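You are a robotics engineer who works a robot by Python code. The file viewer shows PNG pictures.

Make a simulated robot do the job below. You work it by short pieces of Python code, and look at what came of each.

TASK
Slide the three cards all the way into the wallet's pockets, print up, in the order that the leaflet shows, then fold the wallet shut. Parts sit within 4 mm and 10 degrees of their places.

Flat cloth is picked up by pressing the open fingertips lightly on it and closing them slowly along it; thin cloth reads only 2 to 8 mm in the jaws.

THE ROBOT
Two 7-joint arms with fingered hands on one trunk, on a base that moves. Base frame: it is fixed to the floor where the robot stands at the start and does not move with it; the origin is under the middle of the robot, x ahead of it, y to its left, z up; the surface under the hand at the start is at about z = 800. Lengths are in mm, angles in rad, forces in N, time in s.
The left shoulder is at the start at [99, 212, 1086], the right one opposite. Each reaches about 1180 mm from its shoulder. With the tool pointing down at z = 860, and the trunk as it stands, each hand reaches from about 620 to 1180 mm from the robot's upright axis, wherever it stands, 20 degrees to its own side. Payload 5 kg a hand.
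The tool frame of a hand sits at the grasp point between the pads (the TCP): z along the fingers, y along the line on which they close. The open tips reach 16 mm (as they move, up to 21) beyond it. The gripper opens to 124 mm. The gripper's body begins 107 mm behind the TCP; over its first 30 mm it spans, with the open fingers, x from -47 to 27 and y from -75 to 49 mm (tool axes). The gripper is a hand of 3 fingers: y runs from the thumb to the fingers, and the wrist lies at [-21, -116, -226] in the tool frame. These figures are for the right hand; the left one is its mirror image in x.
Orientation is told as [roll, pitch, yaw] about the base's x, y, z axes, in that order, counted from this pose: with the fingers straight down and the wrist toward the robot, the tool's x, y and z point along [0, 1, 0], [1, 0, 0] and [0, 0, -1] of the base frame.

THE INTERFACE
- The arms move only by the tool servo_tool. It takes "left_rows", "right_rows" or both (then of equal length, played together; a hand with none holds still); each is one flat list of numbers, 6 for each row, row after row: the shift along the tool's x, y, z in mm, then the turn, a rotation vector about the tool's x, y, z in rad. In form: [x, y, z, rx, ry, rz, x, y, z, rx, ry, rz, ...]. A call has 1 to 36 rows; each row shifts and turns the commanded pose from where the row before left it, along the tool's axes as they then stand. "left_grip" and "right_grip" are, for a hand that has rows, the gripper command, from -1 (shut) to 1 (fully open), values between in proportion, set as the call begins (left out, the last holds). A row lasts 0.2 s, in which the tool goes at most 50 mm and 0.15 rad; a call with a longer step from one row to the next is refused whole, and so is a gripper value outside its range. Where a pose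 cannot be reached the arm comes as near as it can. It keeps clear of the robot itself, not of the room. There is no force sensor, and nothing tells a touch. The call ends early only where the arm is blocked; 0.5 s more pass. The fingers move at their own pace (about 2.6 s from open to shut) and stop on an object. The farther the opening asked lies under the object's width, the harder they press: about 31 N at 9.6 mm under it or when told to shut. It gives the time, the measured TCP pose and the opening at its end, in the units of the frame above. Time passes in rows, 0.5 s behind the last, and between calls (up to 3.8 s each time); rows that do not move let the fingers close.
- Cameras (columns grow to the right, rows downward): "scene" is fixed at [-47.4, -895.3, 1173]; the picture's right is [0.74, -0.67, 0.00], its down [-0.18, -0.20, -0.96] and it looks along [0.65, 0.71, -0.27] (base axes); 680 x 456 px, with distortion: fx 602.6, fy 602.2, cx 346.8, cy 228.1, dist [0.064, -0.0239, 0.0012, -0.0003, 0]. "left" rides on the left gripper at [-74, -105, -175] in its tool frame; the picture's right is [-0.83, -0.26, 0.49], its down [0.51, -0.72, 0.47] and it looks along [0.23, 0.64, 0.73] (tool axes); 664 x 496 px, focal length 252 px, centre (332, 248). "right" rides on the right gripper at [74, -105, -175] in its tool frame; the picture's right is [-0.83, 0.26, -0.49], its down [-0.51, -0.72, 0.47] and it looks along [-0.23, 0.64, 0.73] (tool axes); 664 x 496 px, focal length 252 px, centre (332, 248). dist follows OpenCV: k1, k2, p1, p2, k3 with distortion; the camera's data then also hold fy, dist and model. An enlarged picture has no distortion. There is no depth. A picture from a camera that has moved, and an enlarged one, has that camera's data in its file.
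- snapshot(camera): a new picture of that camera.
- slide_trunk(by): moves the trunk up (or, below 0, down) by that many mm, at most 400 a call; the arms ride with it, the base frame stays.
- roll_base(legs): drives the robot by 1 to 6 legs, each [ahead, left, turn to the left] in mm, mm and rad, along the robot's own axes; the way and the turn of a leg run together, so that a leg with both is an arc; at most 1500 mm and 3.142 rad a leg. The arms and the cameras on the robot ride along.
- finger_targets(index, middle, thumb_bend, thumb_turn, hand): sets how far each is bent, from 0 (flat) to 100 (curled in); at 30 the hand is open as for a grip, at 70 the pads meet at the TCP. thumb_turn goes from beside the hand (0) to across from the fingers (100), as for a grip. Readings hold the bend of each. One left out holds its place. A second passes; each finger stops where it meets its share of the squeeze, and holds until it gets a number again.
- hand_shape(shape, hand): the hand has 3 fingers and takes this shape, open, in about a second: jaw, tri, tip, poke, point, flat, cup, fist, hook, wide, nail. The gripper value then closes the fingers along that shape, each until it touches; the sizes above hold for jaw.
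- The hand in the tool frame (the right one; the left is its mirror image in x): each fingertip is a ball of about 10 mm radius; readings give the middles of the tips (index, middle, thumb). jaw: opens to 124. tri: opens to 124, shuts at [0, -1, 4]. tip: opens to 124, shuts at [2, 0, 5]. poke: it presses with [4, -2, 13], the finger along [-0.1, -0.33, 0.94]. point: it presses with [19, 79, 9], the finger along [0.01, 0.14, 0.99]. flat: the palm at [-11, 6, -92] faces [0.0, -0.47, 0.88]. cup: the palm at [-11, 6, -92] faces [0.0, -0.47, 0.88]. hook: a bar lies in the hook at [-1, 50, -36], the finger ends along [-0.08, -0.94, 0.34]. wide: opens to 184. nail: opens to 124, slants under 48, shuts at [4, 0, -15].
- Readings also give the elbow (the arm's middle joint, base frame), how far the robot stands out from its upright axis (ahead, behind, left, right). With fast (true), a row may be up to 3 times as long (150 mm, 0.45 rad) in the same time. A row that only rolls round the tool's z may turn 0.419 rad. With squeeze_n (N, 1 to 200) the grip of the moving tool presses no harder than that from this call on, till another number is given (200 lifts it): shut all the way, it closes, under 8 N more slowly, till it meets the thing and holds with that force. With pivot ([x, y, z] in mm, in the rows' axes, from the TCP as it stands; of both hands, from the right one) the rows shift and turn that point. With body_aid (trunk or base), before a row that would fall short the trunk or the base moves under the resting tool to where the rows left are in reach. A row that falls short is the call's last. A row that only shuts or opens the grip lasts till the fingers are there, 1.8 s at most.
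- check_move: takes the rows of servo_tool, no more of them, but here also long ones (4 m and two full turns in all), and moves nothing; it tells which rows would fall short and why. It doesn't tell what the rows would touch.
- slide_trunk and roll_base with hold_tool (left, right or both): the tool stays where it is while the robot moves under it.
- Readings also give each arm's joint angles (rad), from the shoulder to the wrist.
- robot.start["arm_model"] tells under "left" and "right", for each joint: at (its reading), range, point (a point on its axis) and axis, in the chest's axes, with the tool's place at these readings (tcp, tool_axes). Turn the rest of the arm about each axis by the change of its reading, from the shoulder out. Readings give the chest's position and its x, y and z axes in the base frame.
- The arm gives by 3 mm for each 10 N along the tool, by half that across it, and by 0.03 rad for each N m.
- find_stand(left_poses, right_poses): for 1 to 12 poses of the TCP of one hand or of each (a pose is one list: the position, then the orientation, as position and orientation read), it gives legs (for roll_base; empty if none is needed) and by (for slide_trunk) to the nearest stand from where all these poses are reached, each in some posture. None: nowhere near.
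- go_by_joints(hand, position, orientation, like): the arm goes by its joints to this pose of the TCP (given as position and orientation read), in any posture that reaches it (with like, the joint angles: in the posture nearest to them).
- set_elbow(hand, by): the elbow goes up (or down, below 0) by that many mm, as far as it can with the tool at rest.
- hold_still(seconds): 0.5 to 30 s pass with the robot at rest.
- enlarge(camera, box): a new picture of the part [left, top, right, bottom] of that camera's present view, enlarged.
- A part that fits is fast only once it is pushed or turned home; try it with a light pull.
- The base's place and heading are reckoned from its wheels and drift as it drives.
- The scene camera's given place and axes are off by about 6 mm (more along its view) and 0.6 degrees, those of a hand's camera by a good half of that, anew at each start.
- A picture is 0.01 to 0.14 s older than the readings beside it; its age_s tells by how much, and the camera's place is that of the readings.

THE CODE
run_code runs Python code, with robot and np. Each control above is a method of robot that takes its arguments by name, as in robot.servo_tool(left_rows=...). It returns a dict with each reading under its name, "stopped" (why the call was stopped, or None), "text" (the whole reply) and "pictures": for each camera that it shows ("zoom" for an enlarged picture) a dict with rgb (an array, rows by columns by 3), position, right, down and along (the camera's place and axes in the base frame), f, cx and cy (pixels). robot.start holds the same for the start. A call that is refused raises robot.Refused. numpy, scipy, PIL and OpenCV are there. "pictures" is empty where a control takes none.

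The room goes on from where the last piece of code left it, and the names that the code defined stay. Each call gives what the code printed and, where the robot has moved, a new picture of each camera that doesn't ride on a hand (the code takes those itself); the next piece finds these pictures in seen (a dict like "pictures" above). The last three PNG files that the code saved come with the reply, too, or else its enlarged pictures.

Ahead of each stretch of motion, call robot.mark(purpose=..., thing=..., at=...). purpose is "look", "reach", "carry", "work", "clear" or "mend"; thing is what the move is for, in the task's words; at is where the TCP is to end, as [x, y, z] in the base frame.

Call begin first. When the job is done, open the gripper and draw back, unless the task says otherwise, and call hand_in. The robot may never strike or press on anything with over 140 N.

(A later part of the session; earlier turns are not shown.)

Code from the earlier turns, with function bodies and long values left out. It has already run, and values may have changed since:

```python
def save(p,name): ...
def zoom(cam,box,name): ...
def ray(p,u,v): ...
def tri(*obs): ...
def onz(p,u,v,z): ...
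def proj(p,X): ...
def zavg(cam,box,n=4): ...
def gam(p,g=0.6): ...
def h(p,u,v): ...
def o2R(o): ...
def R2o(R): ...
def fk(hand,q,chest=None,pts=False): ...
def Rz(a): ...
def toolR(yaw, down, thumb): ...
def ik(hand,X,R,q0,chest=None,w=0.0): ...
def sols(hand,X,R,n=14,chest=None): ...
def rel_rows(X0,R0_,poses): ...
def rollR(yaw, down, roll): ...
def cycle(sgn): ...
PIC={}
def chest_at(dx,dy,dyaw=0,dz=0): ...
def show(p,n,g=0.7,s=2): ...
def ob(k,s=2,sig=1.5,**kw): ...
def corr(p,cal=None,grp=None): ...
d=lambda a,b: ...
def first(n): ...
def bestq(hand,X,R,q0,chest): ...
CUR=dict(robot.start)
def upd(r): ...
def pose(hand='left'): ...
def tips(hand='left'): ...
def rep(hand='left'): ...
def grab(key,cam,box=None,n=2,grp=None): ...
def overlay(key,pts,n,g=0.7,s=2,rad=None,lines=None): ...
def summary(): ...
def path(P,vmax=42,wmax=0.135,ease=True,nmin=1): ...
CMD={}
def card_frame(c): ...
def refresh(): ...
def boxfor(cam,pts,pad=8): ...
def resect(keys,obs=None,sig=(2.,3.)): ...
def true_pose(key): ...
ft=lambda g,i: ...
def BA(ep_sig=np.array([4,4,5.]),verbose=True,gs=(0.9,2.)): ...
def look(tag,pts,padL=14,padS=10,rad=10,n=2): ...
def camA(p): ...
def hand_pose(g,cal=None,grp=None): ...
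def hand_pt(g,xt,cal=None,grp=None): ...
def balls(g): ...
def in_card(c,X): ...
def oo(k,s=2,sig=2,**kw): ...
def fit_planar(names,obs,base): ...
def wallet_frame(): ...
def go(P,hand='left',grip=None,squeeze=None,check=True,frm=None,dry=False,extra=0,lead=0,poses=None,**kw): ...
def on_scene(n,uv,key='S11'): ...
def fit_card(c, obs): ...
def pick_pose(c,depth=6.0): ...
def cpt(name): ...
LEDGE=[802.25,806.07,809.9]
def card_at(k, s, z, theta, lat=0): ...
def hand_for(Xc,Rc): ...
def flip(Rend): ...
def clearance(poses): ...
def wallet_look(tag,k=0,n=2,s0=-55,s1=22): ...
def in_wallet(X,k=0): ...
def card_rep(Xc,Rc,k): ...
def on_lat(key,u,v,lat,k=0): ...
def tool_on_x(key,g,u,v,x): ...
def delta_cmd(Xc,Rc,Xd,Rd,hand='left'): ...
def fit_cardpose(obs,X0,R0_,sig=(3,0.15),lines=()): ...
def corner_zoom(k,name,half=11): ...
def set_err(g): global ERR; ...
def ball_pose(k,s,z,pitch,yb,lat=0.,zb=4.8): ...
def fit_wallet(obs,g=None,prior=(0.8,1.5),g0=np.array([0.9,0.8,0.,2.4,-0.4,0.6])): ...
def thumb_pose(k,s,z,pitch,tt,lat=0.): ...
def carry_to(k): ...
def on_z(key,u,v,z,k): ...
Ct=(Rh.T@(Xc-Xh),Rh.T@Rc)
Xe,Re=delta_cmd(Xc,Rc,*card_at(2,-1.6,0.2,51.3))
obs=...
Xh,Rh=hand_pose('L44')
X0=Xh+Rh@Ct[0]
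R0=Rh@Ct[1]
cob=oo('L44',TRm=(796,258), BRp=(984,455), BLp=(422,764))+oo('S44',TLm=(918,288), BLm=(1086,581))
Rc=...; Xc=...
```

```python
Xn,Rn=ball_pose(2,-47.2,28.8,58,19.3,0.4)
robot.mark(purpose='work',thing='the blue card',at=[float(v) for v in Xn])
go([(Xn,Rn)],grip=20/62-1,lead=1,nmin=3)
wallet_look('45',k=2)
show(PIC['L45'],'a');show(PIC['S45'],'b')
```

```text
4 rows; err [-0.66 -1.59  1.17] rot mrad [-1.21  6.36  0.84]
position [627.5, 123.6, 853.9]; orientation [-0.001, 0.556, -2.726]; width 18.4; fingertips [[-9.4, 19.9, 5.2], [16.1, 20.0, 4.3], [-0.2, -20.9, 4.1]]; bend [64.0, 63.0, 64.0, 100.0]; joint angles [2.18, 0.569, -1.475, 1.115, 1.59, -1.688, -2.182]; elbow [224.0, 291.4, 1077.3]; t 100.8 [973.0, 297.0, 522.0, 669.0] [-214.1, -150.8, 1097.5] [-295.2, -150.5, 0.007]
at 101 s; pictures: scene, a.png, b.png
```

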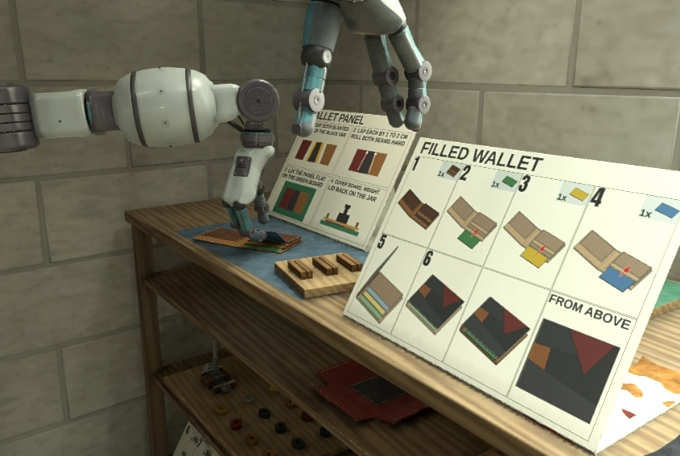

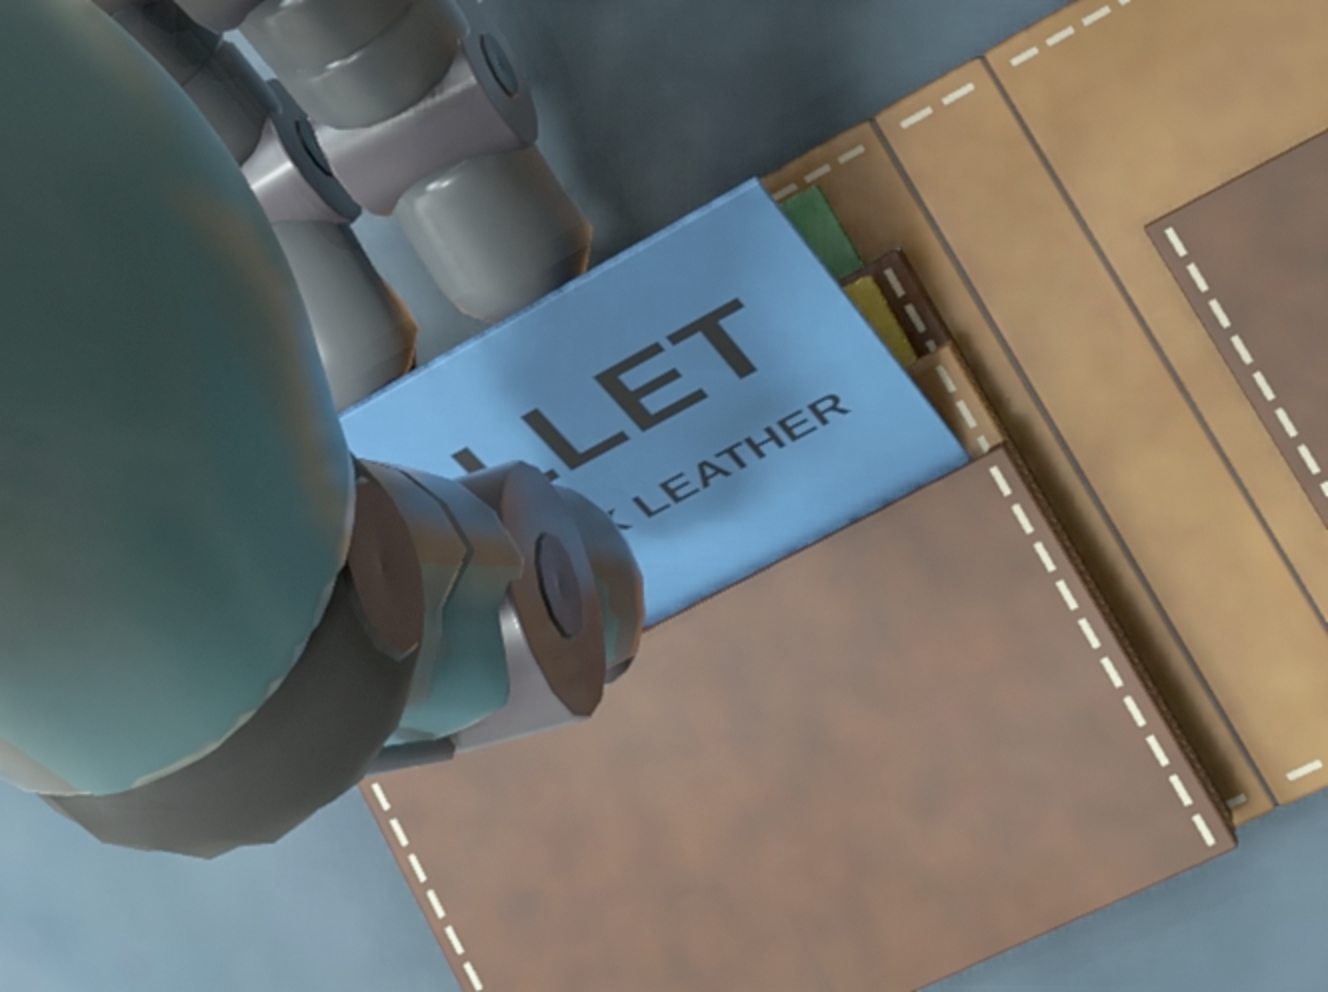

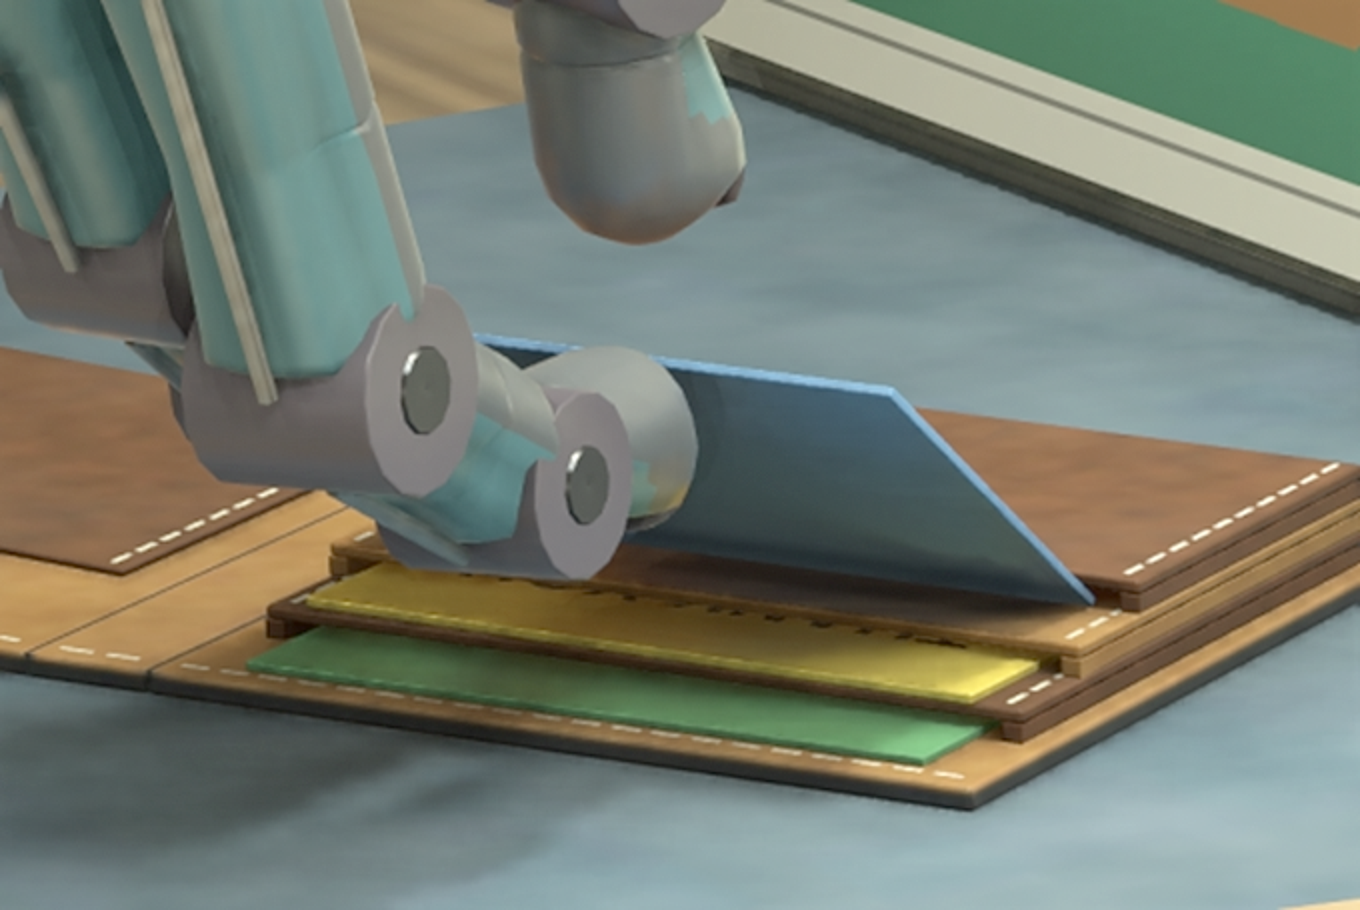

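```python
obs=oo('L45',l_nL=(900,248), m_nL=(952,342), t_nL=(1004,442), t_fL=(1237,845), b_nL=(872,118), s_nL=(982,56), cp_nR=(1144,227))+oo('S45',l_nR=(1020,715), b_nR=(972,794), t_nR=(1138,585), m_nR=(1078,651),b_nL=(147,676),l_nL=(267,608),m_nL=(331,545))
fit_wallet(obs,'L45')
set_err('L45')
cob=oo('L45',TRm=(755,179))+oo('S45',TLm=(890,391),BLm=(1091,599))
Xc4,Rc4=fit_cardpose(cob,*card_at(2,0,0,39,0.5),lines=[('L45','TRp','BRp',970,457),('L45','TLp','TRp',342,414),('S45','BLk','BRk',700,552),('S45','TLp','TRp',478,334)])
card_rep(Xc4,Rc4,2)
print('balls',in_wallet(np.array([hand_pt('L45',ft('L45',i)) for i in range(3)]),2))
```

```text
wallet shift [15.58  6.55  5.91] cam [ 1.75  0.96  0.27  2.59 -0.97  0.82] res 1.6152845081349483
err [ 1.39 -0.66  0.78] [0.31 6.45 1.71]
card fit res [ 0.61 -1.44  0.02  0.28  0.82  0.59 -0.45 -0.43 -0.21 -0.79]
corners (s,lat,z): lead left [[-0.37 43.07  1.06]] lead right [[ -0.5  -42.23   1.04]] trail [[-41.96  43.13  35.19]] [[-42.09 -42.17  35.17]] theta 39.370215630468095
balls [[-48.48  13.51  28.71]
 [-49.02 -12.    29.36]
 [-14.41   4.29  51.17]]
at 101 s; pictures: none, as the robot has not moved
```

```python
ps=[ball_pose(2,s,z,p,19.9,0.3,4.8) for s,z,p in [(-49.2,25.8,59.5),(-51.3,22.1,61),(-53.1,18,62),(-54.2,13.8,63),(-54.4,11.0,63),(-54.0,8.6,63)]]
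robot.mark(purpose='work',thing='the blue card',at=[float(v) for v in ps[-1][0]])
go(None,poses=ps)
wallet_look('46',k=2)
show(PIC['L46'],'a');show(PIC['S46'],'b')
```

```text
6 rows; err [ 0.78 -1.84  1.07] rot mrad [-5.09  3.22  3.  ]
position [625.2, 121.6, 832.1]; orientation [0.007, 0.472, -2.721]; width 18.4; fingertips [[-9.4, 19.9, 5.2], [16.1, 20.0, 4.3], [-0.2, -20.9, 4.1]]; bend [64.0, 63.0, 64.0, 100.0]; joint angles [2.149, 0.541, -1.461, 1.04, 1.63, -1.721, -2.225]; elbow [227.2, 276.4, 1066.7]; t 102.2 [991.0, 297.0, 510.0, 669.0] [-214.2, -150.7, 1097.5] [-295.2, -150.5, 0.007]
at 102 s; pictures: scene, a.png, b.png
```

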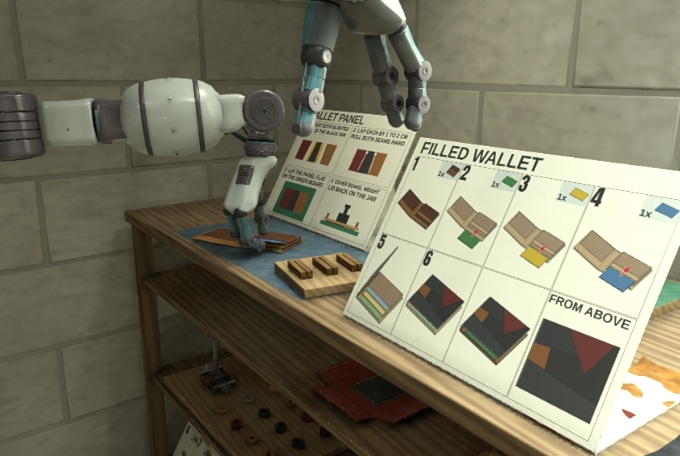

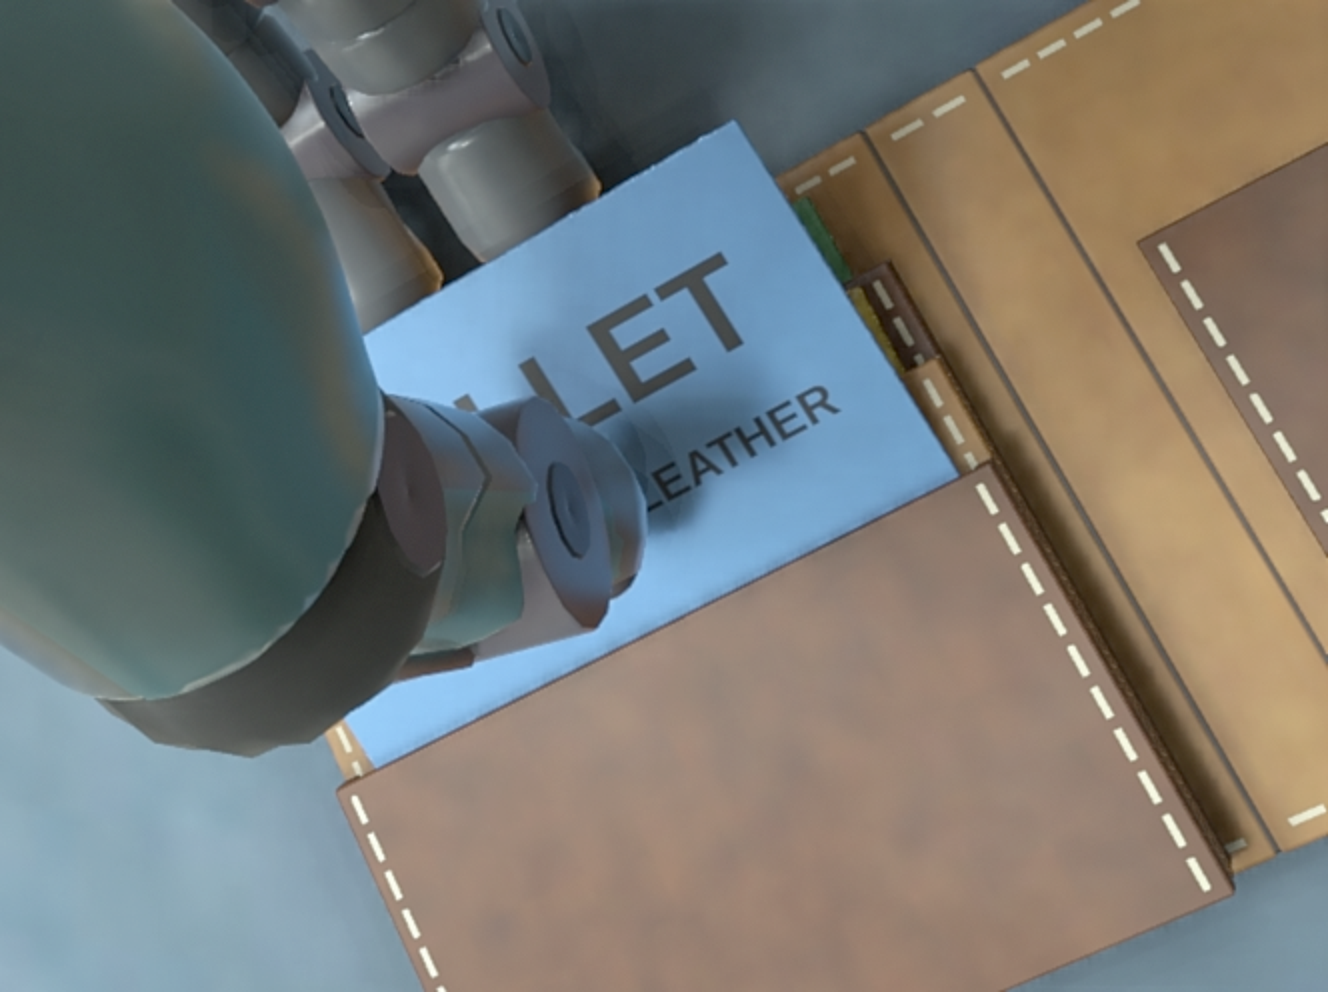

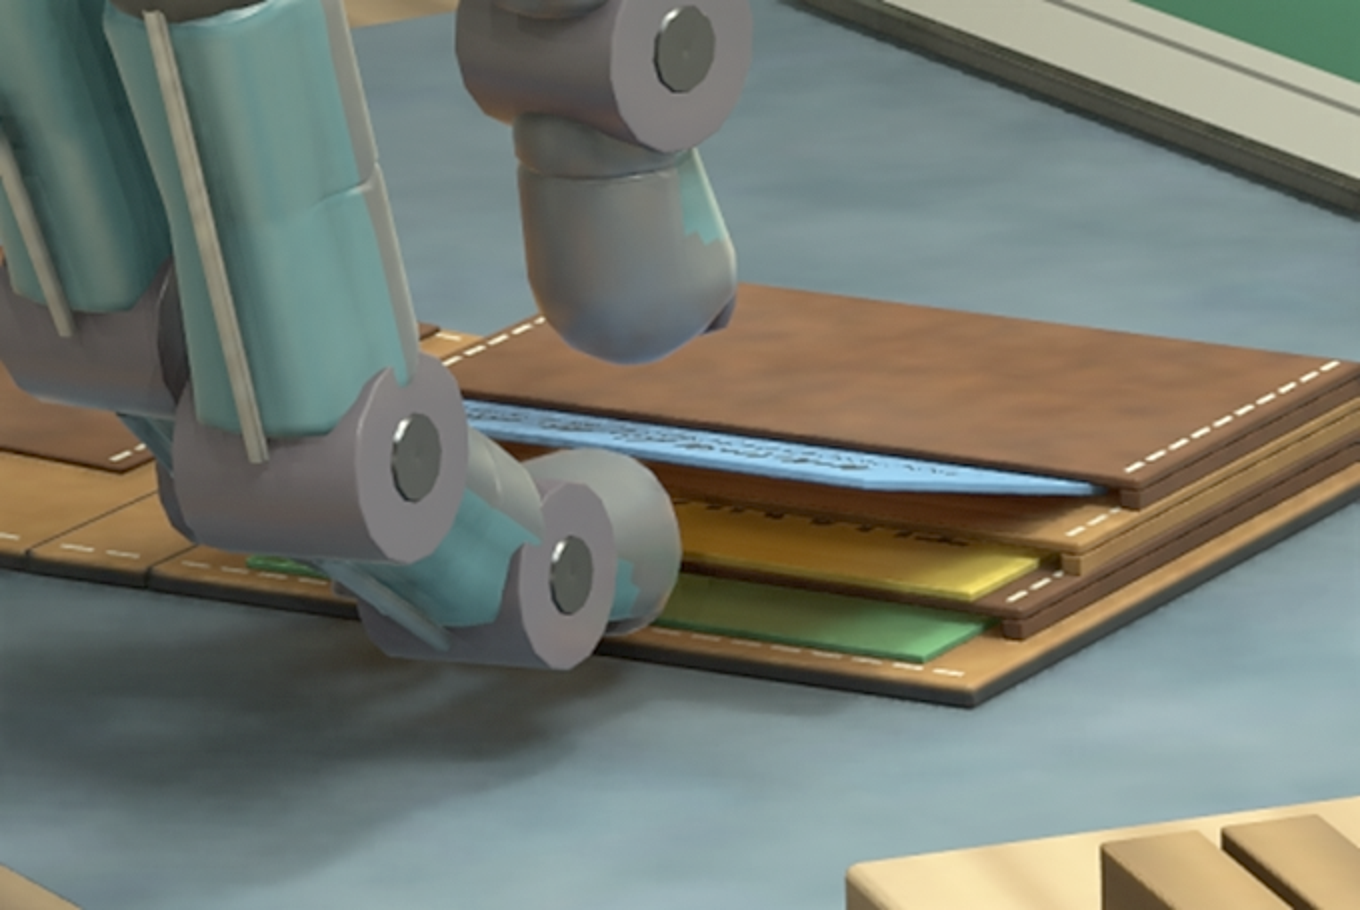

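```python
obs=oo('L46',l_nL=(890,261), m_nL=(942,355), t_nL=(993,458), t_nR=(336,791),t_fL=(1234,892), b_nL=(863,129), s_nL=(971,67), cp_nR=(1137,242))+oo('S46',l_nR=(1020,614), b_nR=(972,693), t_nR=(1138,484), m_nR=(1078,550),b_nL=(147,575))
fit_wallet(obs,'L46')
set_err('L46')
cob=oo('L46',TRp=(734,121))+oo('S46',TLm=(864,485))
Xc4,Rc4=fit_cardpose(cob,*card_at(2,3,0,16,0.5),lines=[('L46','TRp','BRp',958,475),('L46','TLp','TRp',366,335),('L46','TLp','BLp',374,767),('S46','TLk','TRk',500,440),('S46','TLm','BLm',1105,491)])
card_rep(Xc4,Rc4,2)
B=in_wallet(np.array([hand_pt('L46',ft('L46',i)) for i in range(3)]),2);print('balls',B)
for uv in [(570,575),(560,668),(415,457),(420,560)]: print(uv,on_lat('S46',*uv,B[1,1]-9,2))
print(799.8-LEDGE[2])
C=[Xc4+Rc4@cpt(x) for x in ['TRp','BRp','BLp','TLp']]
overlay('S46',[hand_pt('L46',ft('L46',1))],'a',rad=10,lines=[(C[i],C[(i+1)%4]) for i in range(4)])
```

```text
wallet shift [15.23  6.09  6.02] cam [ 0.26  0.87 -1.29  3.3   0.64  0.32] res 2.426788796434323
err [ 1.39 -1.16 -0.63] [-2.16  3.5   3.  ]
card fit res [ 0.45 -0.15  0.45 -0.11 -0.54  0.39  0.59  0.03  0.14]
corners (s,lat,z): lead left [[ 3.43 43.24  1.03]] lead right [[  3.57 -42.06   0.81]] trail [[-48.35  43.12  15.61]] [[-48.22 -42.18  15.39]] theta 15.72197571694592
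balls [[-53.47  13.22   6.77]
 [-53.99 -12.28   7.62]
 [-17.66   4.06  26.37]]
(570, 575) [-73.12 -21.28  10.31]
(560, 668) [-75.67 -21.28   0.88]
(415, 457) [-101.45  -21.28   30.66]
(420, 560) [-101.26  -21.28   19.67]
-10.100000000000023
at 102 s; pictures: a.png
```

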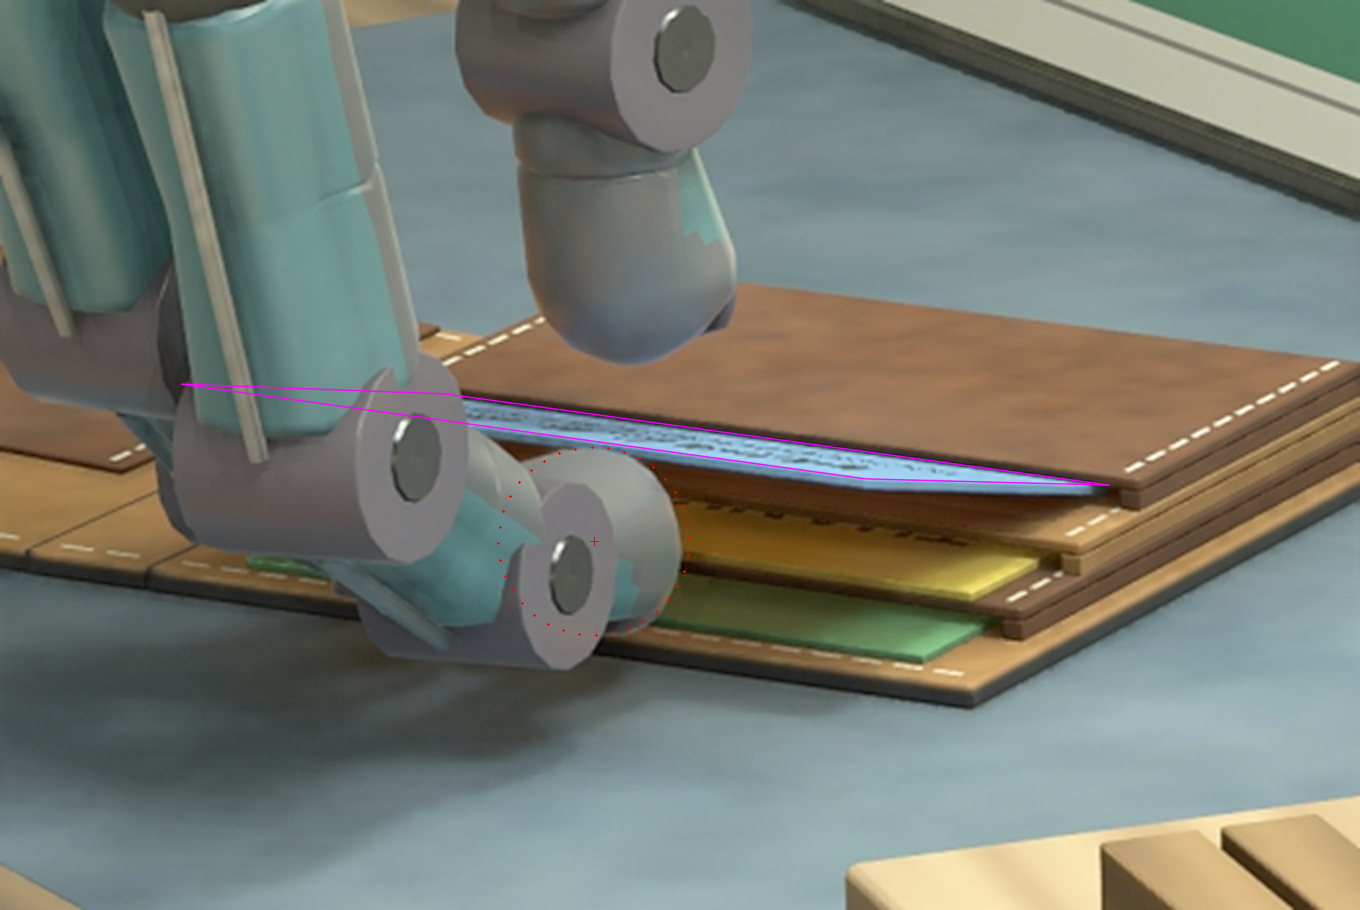

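```python
ps=[ball_pose(2,s,z,p,19.9,0.3,4.8) for s,z,p in [(-54.0,5.4,65),(-54.3,3.6,67.5),(-54.6,2.7,69.5)]]
for Xp_,Rp_ in ps: print(in_wallet(Xp_+ERR[0]+np.array(CUR['left_fingertips'])@(ERR[1]@Rp_).T,2).round(1).tolist())
robot.mark(purpose='work',thing='the blue card',at=[float(v) for v in ps[-1][0]])
go(None,poses=ps)
wallet_look('47',k=2)
show(PIC['L47'],'a');show(PIC['S47'],'b')
```

```text
[[-53.8, 13.4, 5.0], [-54.3, -12.1, 5.8], [-17.3, 4.2, 23.3]]
[[-54.1, 13.4, 3.2], [-54.6, -12.1, 4.0], [-16.9, 4.2, 19.9]]
[[-54.5, 13.4, 2.3], [-54.9, -12.1, 3.1], [-16.6, 4.2, 17.6]]
3 rows; err [ 0.19 -1.58  0.2 ] rot mrad [ 1.26  0.41 -0.84]
position [625.0, 122.2, 824.9]; orientation [-0.002, 0.362, -2.728]; width 18.4; fingertips [[-9.4, 19.9, 5.2], [16.1, 20.0, 4.3], [-0.2, -20.9, 4.1]]; bend [64.0, 63.0, 64.0, 100.0]; joint angles [2.143, 0.48, -1.449, 0.89, 1.681, -1.805, -2.3]; elbow [237.7, 251.4, 1064.5]; t 103.3 [1019.0, 297.0, 482.0, 669.0] [-214.1, -150.8, 1097.5] [-295.1, -150.5, 0.007]
at 103 s; pictures: scene, a.png, b.png
```

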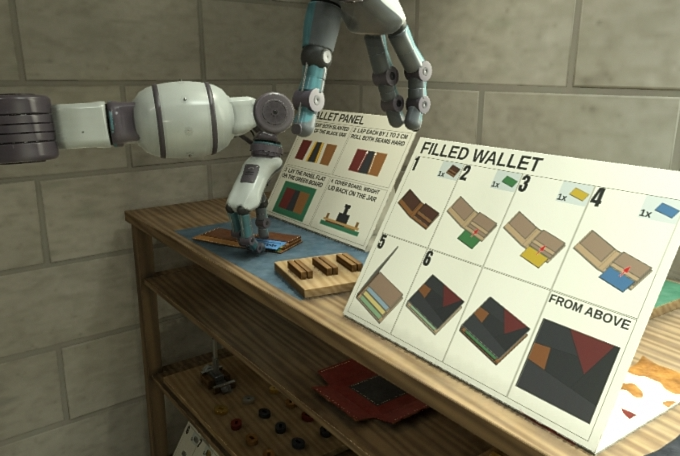

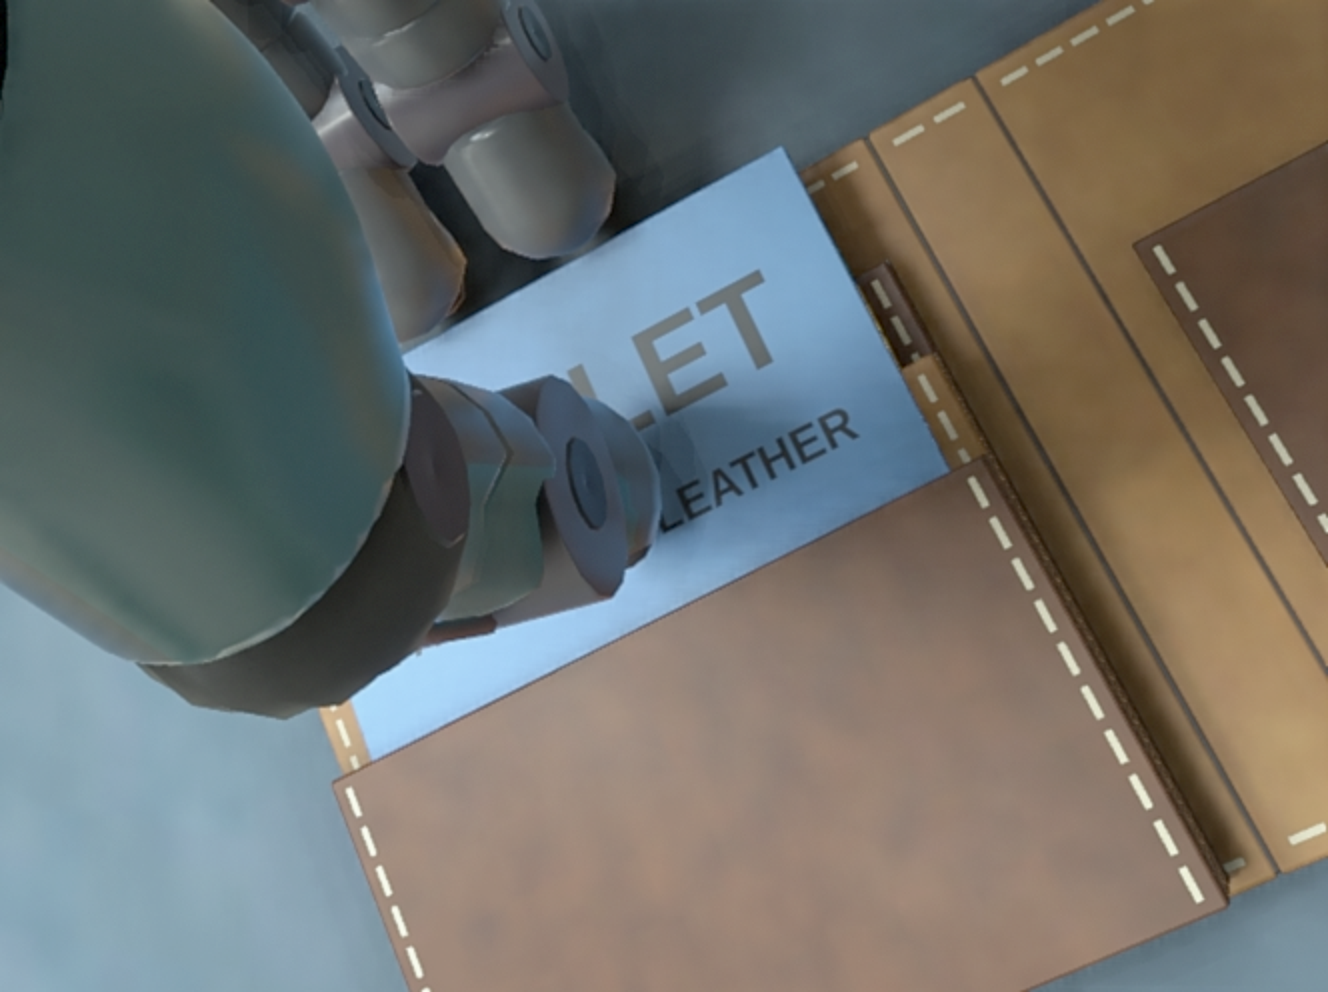

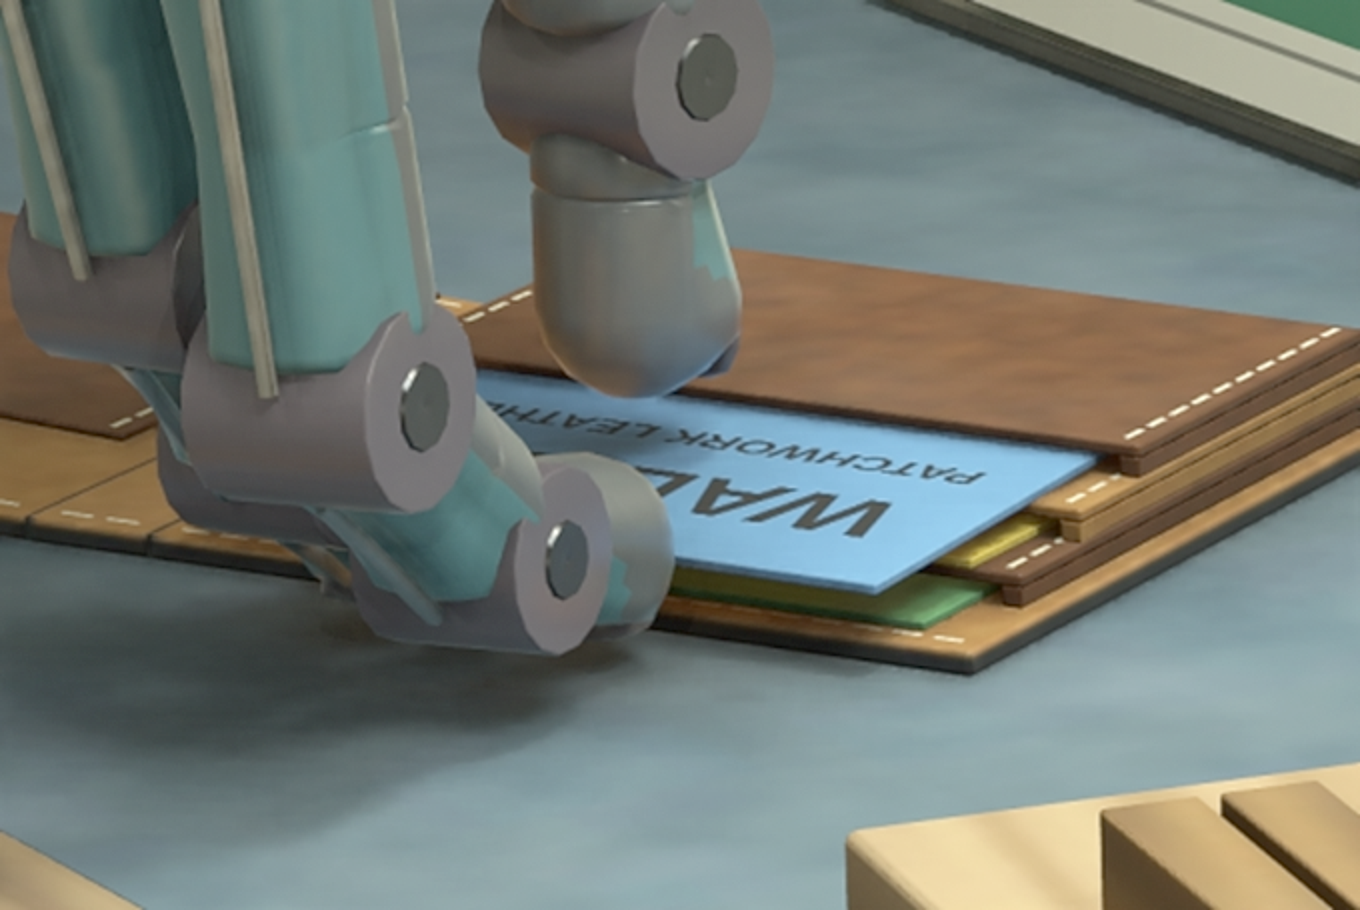

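```python
obs=oo('L47',l_nL=(889,262), m_nL=(937,353), t_nL=(987,453), t_nR=(332,783),t_fL=(1228,906), b_nL=(865,136), s_nL=(972,74), cp_nR=(1132,244))+oo('S47',l_nR=(1020,580), b_nR=(972,659), t_nR=(1138,450), m_nR=(1078,516),b_nL=(147,541))
fit_wallet(obs,'L47')
set_err('L47')
print(on_z('L47',782,146,-0.2,2),on_z('L47',405,355,-0.2,2),on_z('S47',877,587,-0.2,2))
TT=[-0.2,-20.9,4.1]
X,R=CMD['left'];o,f,e,wy=wallet_frame()
P2=thumb_pose(2,-60,24,73,TT,0.3)
ps=[(X-f*8+[0,0,1],rollR(wy,70,-180)),(X-f*26+[0,0,4.5],rollR(wy,71.5,-180)),P2]
for Xp_,Rp_ in ps: print(in_wallet(Xp_+ERR[0]+np.array(CUR['left_fingertips'])@Rp_.T,2).round(1).tolist())
robot.mark(purpose='reach',thing='the blue card',at=[float(v) for v in thumb_pose(2,-58,8.3,73,TT,0.3)[0]])
go(None,poses=ps,squeeze=10)
r=upd(robot.finger_targets(index=77,middle=77,hand='left'));rep('left')
wallet_look('48',k=2,s0=-75,s1=15)
show(PIC['L48'],'a');show(PIC['S48'],'b')
```

```text
wallet shift [15.41  6.31  5.96] cam [ 0.04  0.75 -0.48  3.04  0.47  0.38] res 3.1593524410209852
err [ 1.45 -0.94 -0.44] [ 2.56 -0.24 -0.5 ]
[-44.58  43.57  -0.2 ] [-45.2  -16.41  -0.2 ] [-44.42 -41.06  -0.2 ]
[[-62.7, 13.4, 3.7], [-63.1, -12.1, 4.5], [-24.7, 4.2, 18.7]]
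[[-81.0, 13.4, 7.6], [-81.4, -12.1, 8.4], [-42.6, 4.2, 21.6]]
[[-98.7, 9.5, 11.0], [-99.1, -16.0, 11.9], [-60.0, 0.3, 24.0]]
3 rows; err [ 0.61 -1.9   0.45] rot mrad [ 1.54  4.45 -3.58]
position [587.3, 100.7, 832.6]; orientation [-0.001, 0.292, -2.728]; width 18.4; fingertips [[-9.4, 19.9, 5.2], [16.1, 20.0, 4.3], [-0.2, -20.9, 4.1]]; bend [64.0, 63.0, 64.0, 100.0]; joint angles [2.124, 0.525, -1.424, 1.023, 1.742, -1.843, -2.197]; elbow [229.5, 270.5, 1062.2]; t 104.4 [998.0, 297.0, 505.0, 669.0] [-215.2, -151.8, 1100.3] [-295.1, -150.5, 0.007]
position [587.6, 100.6, 833.1]; orientation [-0.001, 0.291, -2.726]; width 5.2; fingertips [[-8.5, -3.4, -2.9], [15.5, -0.6, -5.4], [-0.2, -20.9, 4.1]]; bend [74.0, 75.0, 64.0, 100.0]; joint angles [2.124, 0.522, -1.424, 1.018, 1.744, -1.845, -2.199]; elbow [227.7, 271.4, 1061.7]; t 105.7 [999.0, 297.0, 504.0, 669.0] [-215.4, -151.6, 1100.4] [-295.1, -150.5, 0.007]
at 106 s; pictures: scene, a.png, b.png
```

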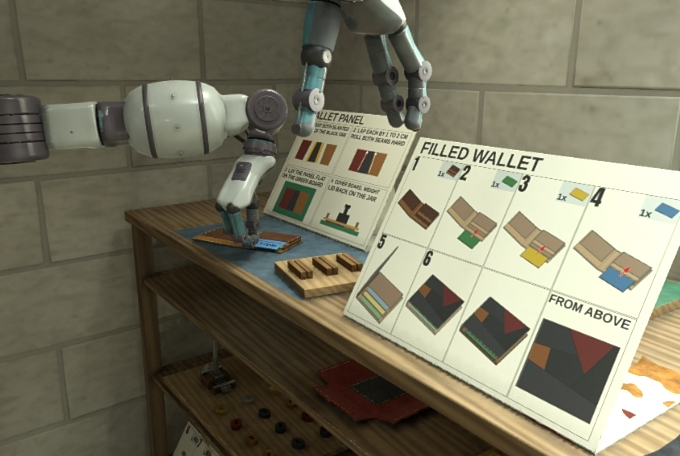

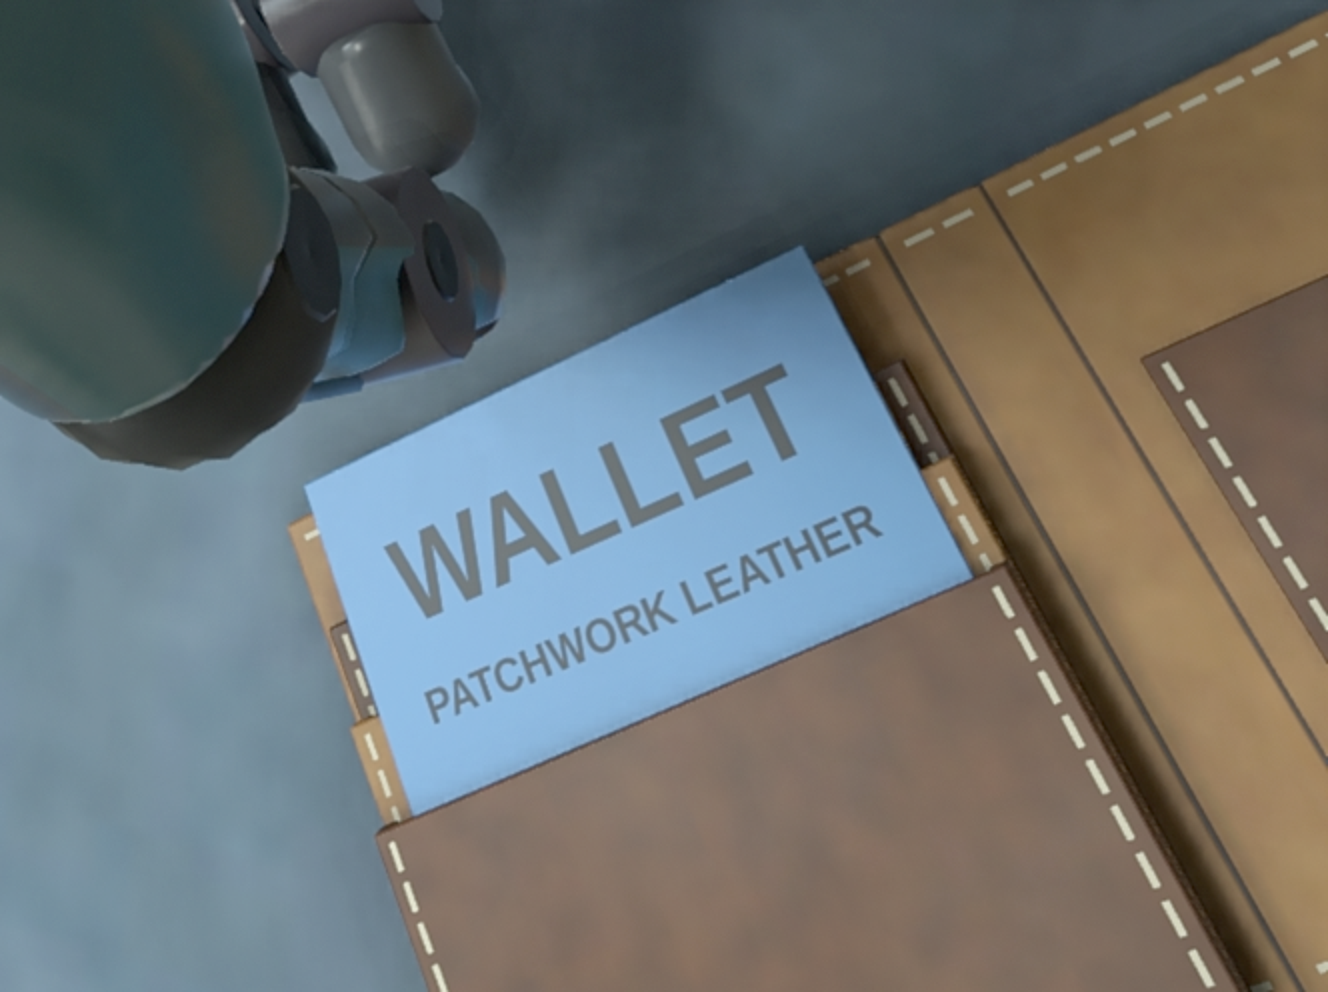

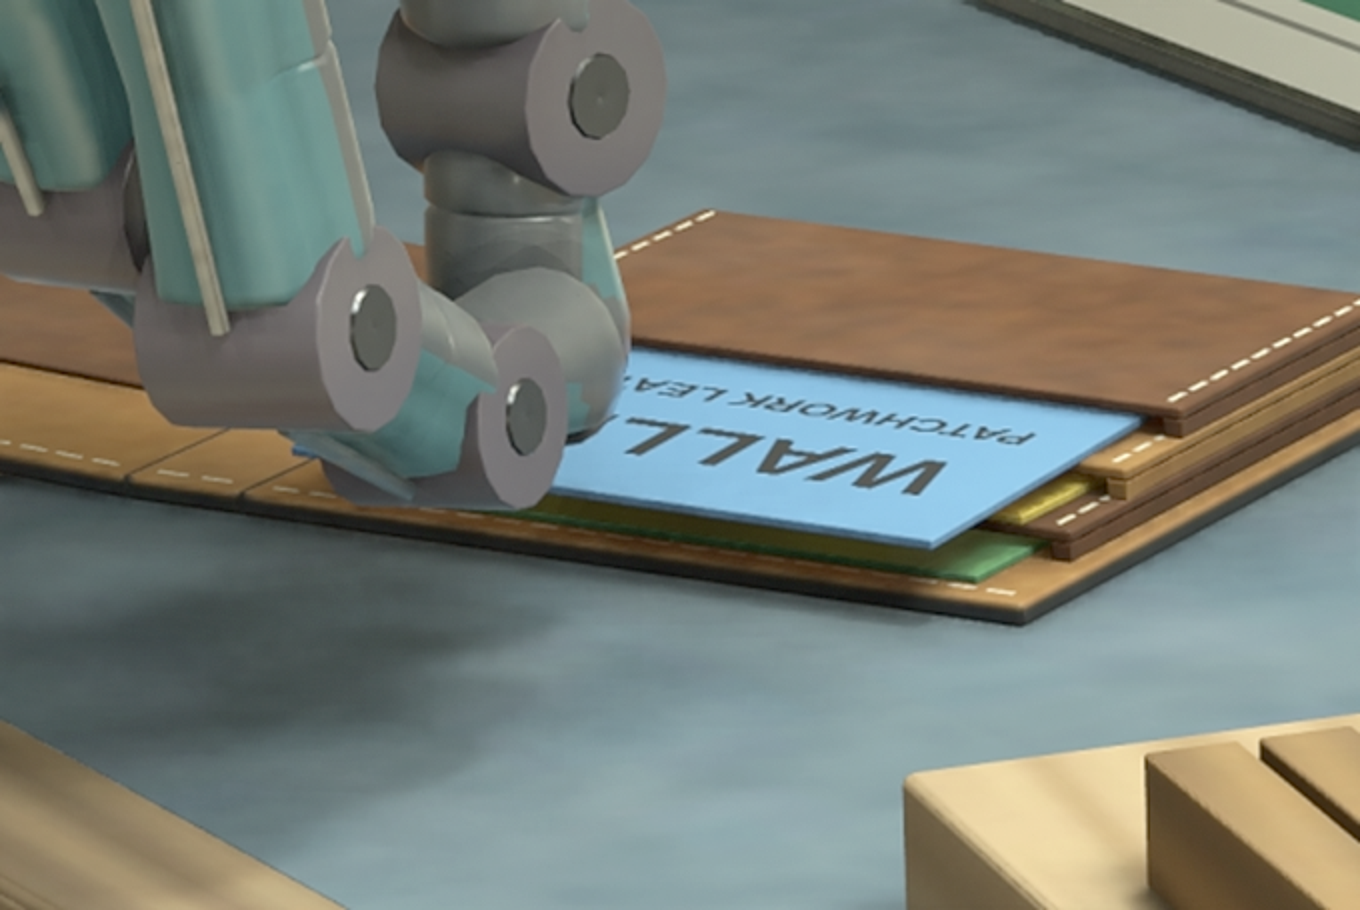

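```python
obs=oo('L48',l_nL=(902,360), m_nL=(953,454), m_nR=(351,727),t_nL=(1005,561), t_nR=(376,834), b_nL=(878,235), s_nL=(980,184), cp_nR=(1141,358),l_nR=(330,627),b_nR=(288,526))+oo('S48',l_nR=(1069,536), b_nR=(1024,610), t_nR=(1181,413), m_nR=(1124,476),t_fL=(713,208),b_nL=(241,485))
fit_wallet(obs,'L48')
set_err('L48')
print(on_z('L48',802,246,-0.1,2),on_z('L48',305,487,-0.1,2))
print('balls',in_wallet(np.array([hand_pt('L48',ft('L48',i)) for i in range(3)]),2))
ps=[thumb_pose(2,s,z,73,TT,0.5) for s,z in [(-59.5,17),(-58.5,11),(-57,8.5),(-54,8.3),(-49.5,8.5),(-44.5,8.7),(-39.5,8.9),(-34.5,9.1),(-30,9.2),(-26.5,9.2)]]
robot.mark(purpose='work',thing='the blue card',at=[float(v) for v in thumb_pose(2,-20.5,10,73,TT,0.5)[0]])
go(None,poses=ps)
wallet_look('49',k=2,s0=-50,s1=25)
show(PIC['L49'],'a');show(PIC['S49'],'b')
```

```text
wallet shift [16.07  6.65  5.69] cam [ 2.02  0.73 -1.36  3.55 -0.69 -1.8 ] res 4.73219550373733
err [ 1.25 -1.29 -0.4 ] [ 3.09  6.28 -5.28]
[-44.4  43.6  -0.1] [-45.19 -41.81  -0.1 ]
balls [[-79.81   8.04  25.63]
 [-83.22 -15.96  27.15]
 [-61.04  -0.26  23.92]]
10 rows; err [ 0.25 -0.53  1.29] rot mrad [-1.7   0.56 -4.07]
position [618.3, 116.6, 818.6]; orientation [0.007, 0.3, -2.726]; width 5.1; fingertips [[-7.9, -6.9, -7.8], [14.1, -6.1, -10.9], [0.7, -22.2, 4.8]]; bend [77.0, 77.0, 64.0, 100.0]; joint angles [2.136, 0.461, -1.456, 0.846, 1.724, -1.833, -2.316]; elbow [242.3, 243.4, 1062.9]; t 108.2 [1026.0, 297.0, 472.0, 669.0] [-213.6, -152.6, 1097.7] [-295.1, -150.5, 0.007]
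at 108 s; pictures: scene, a.png, b.png
```

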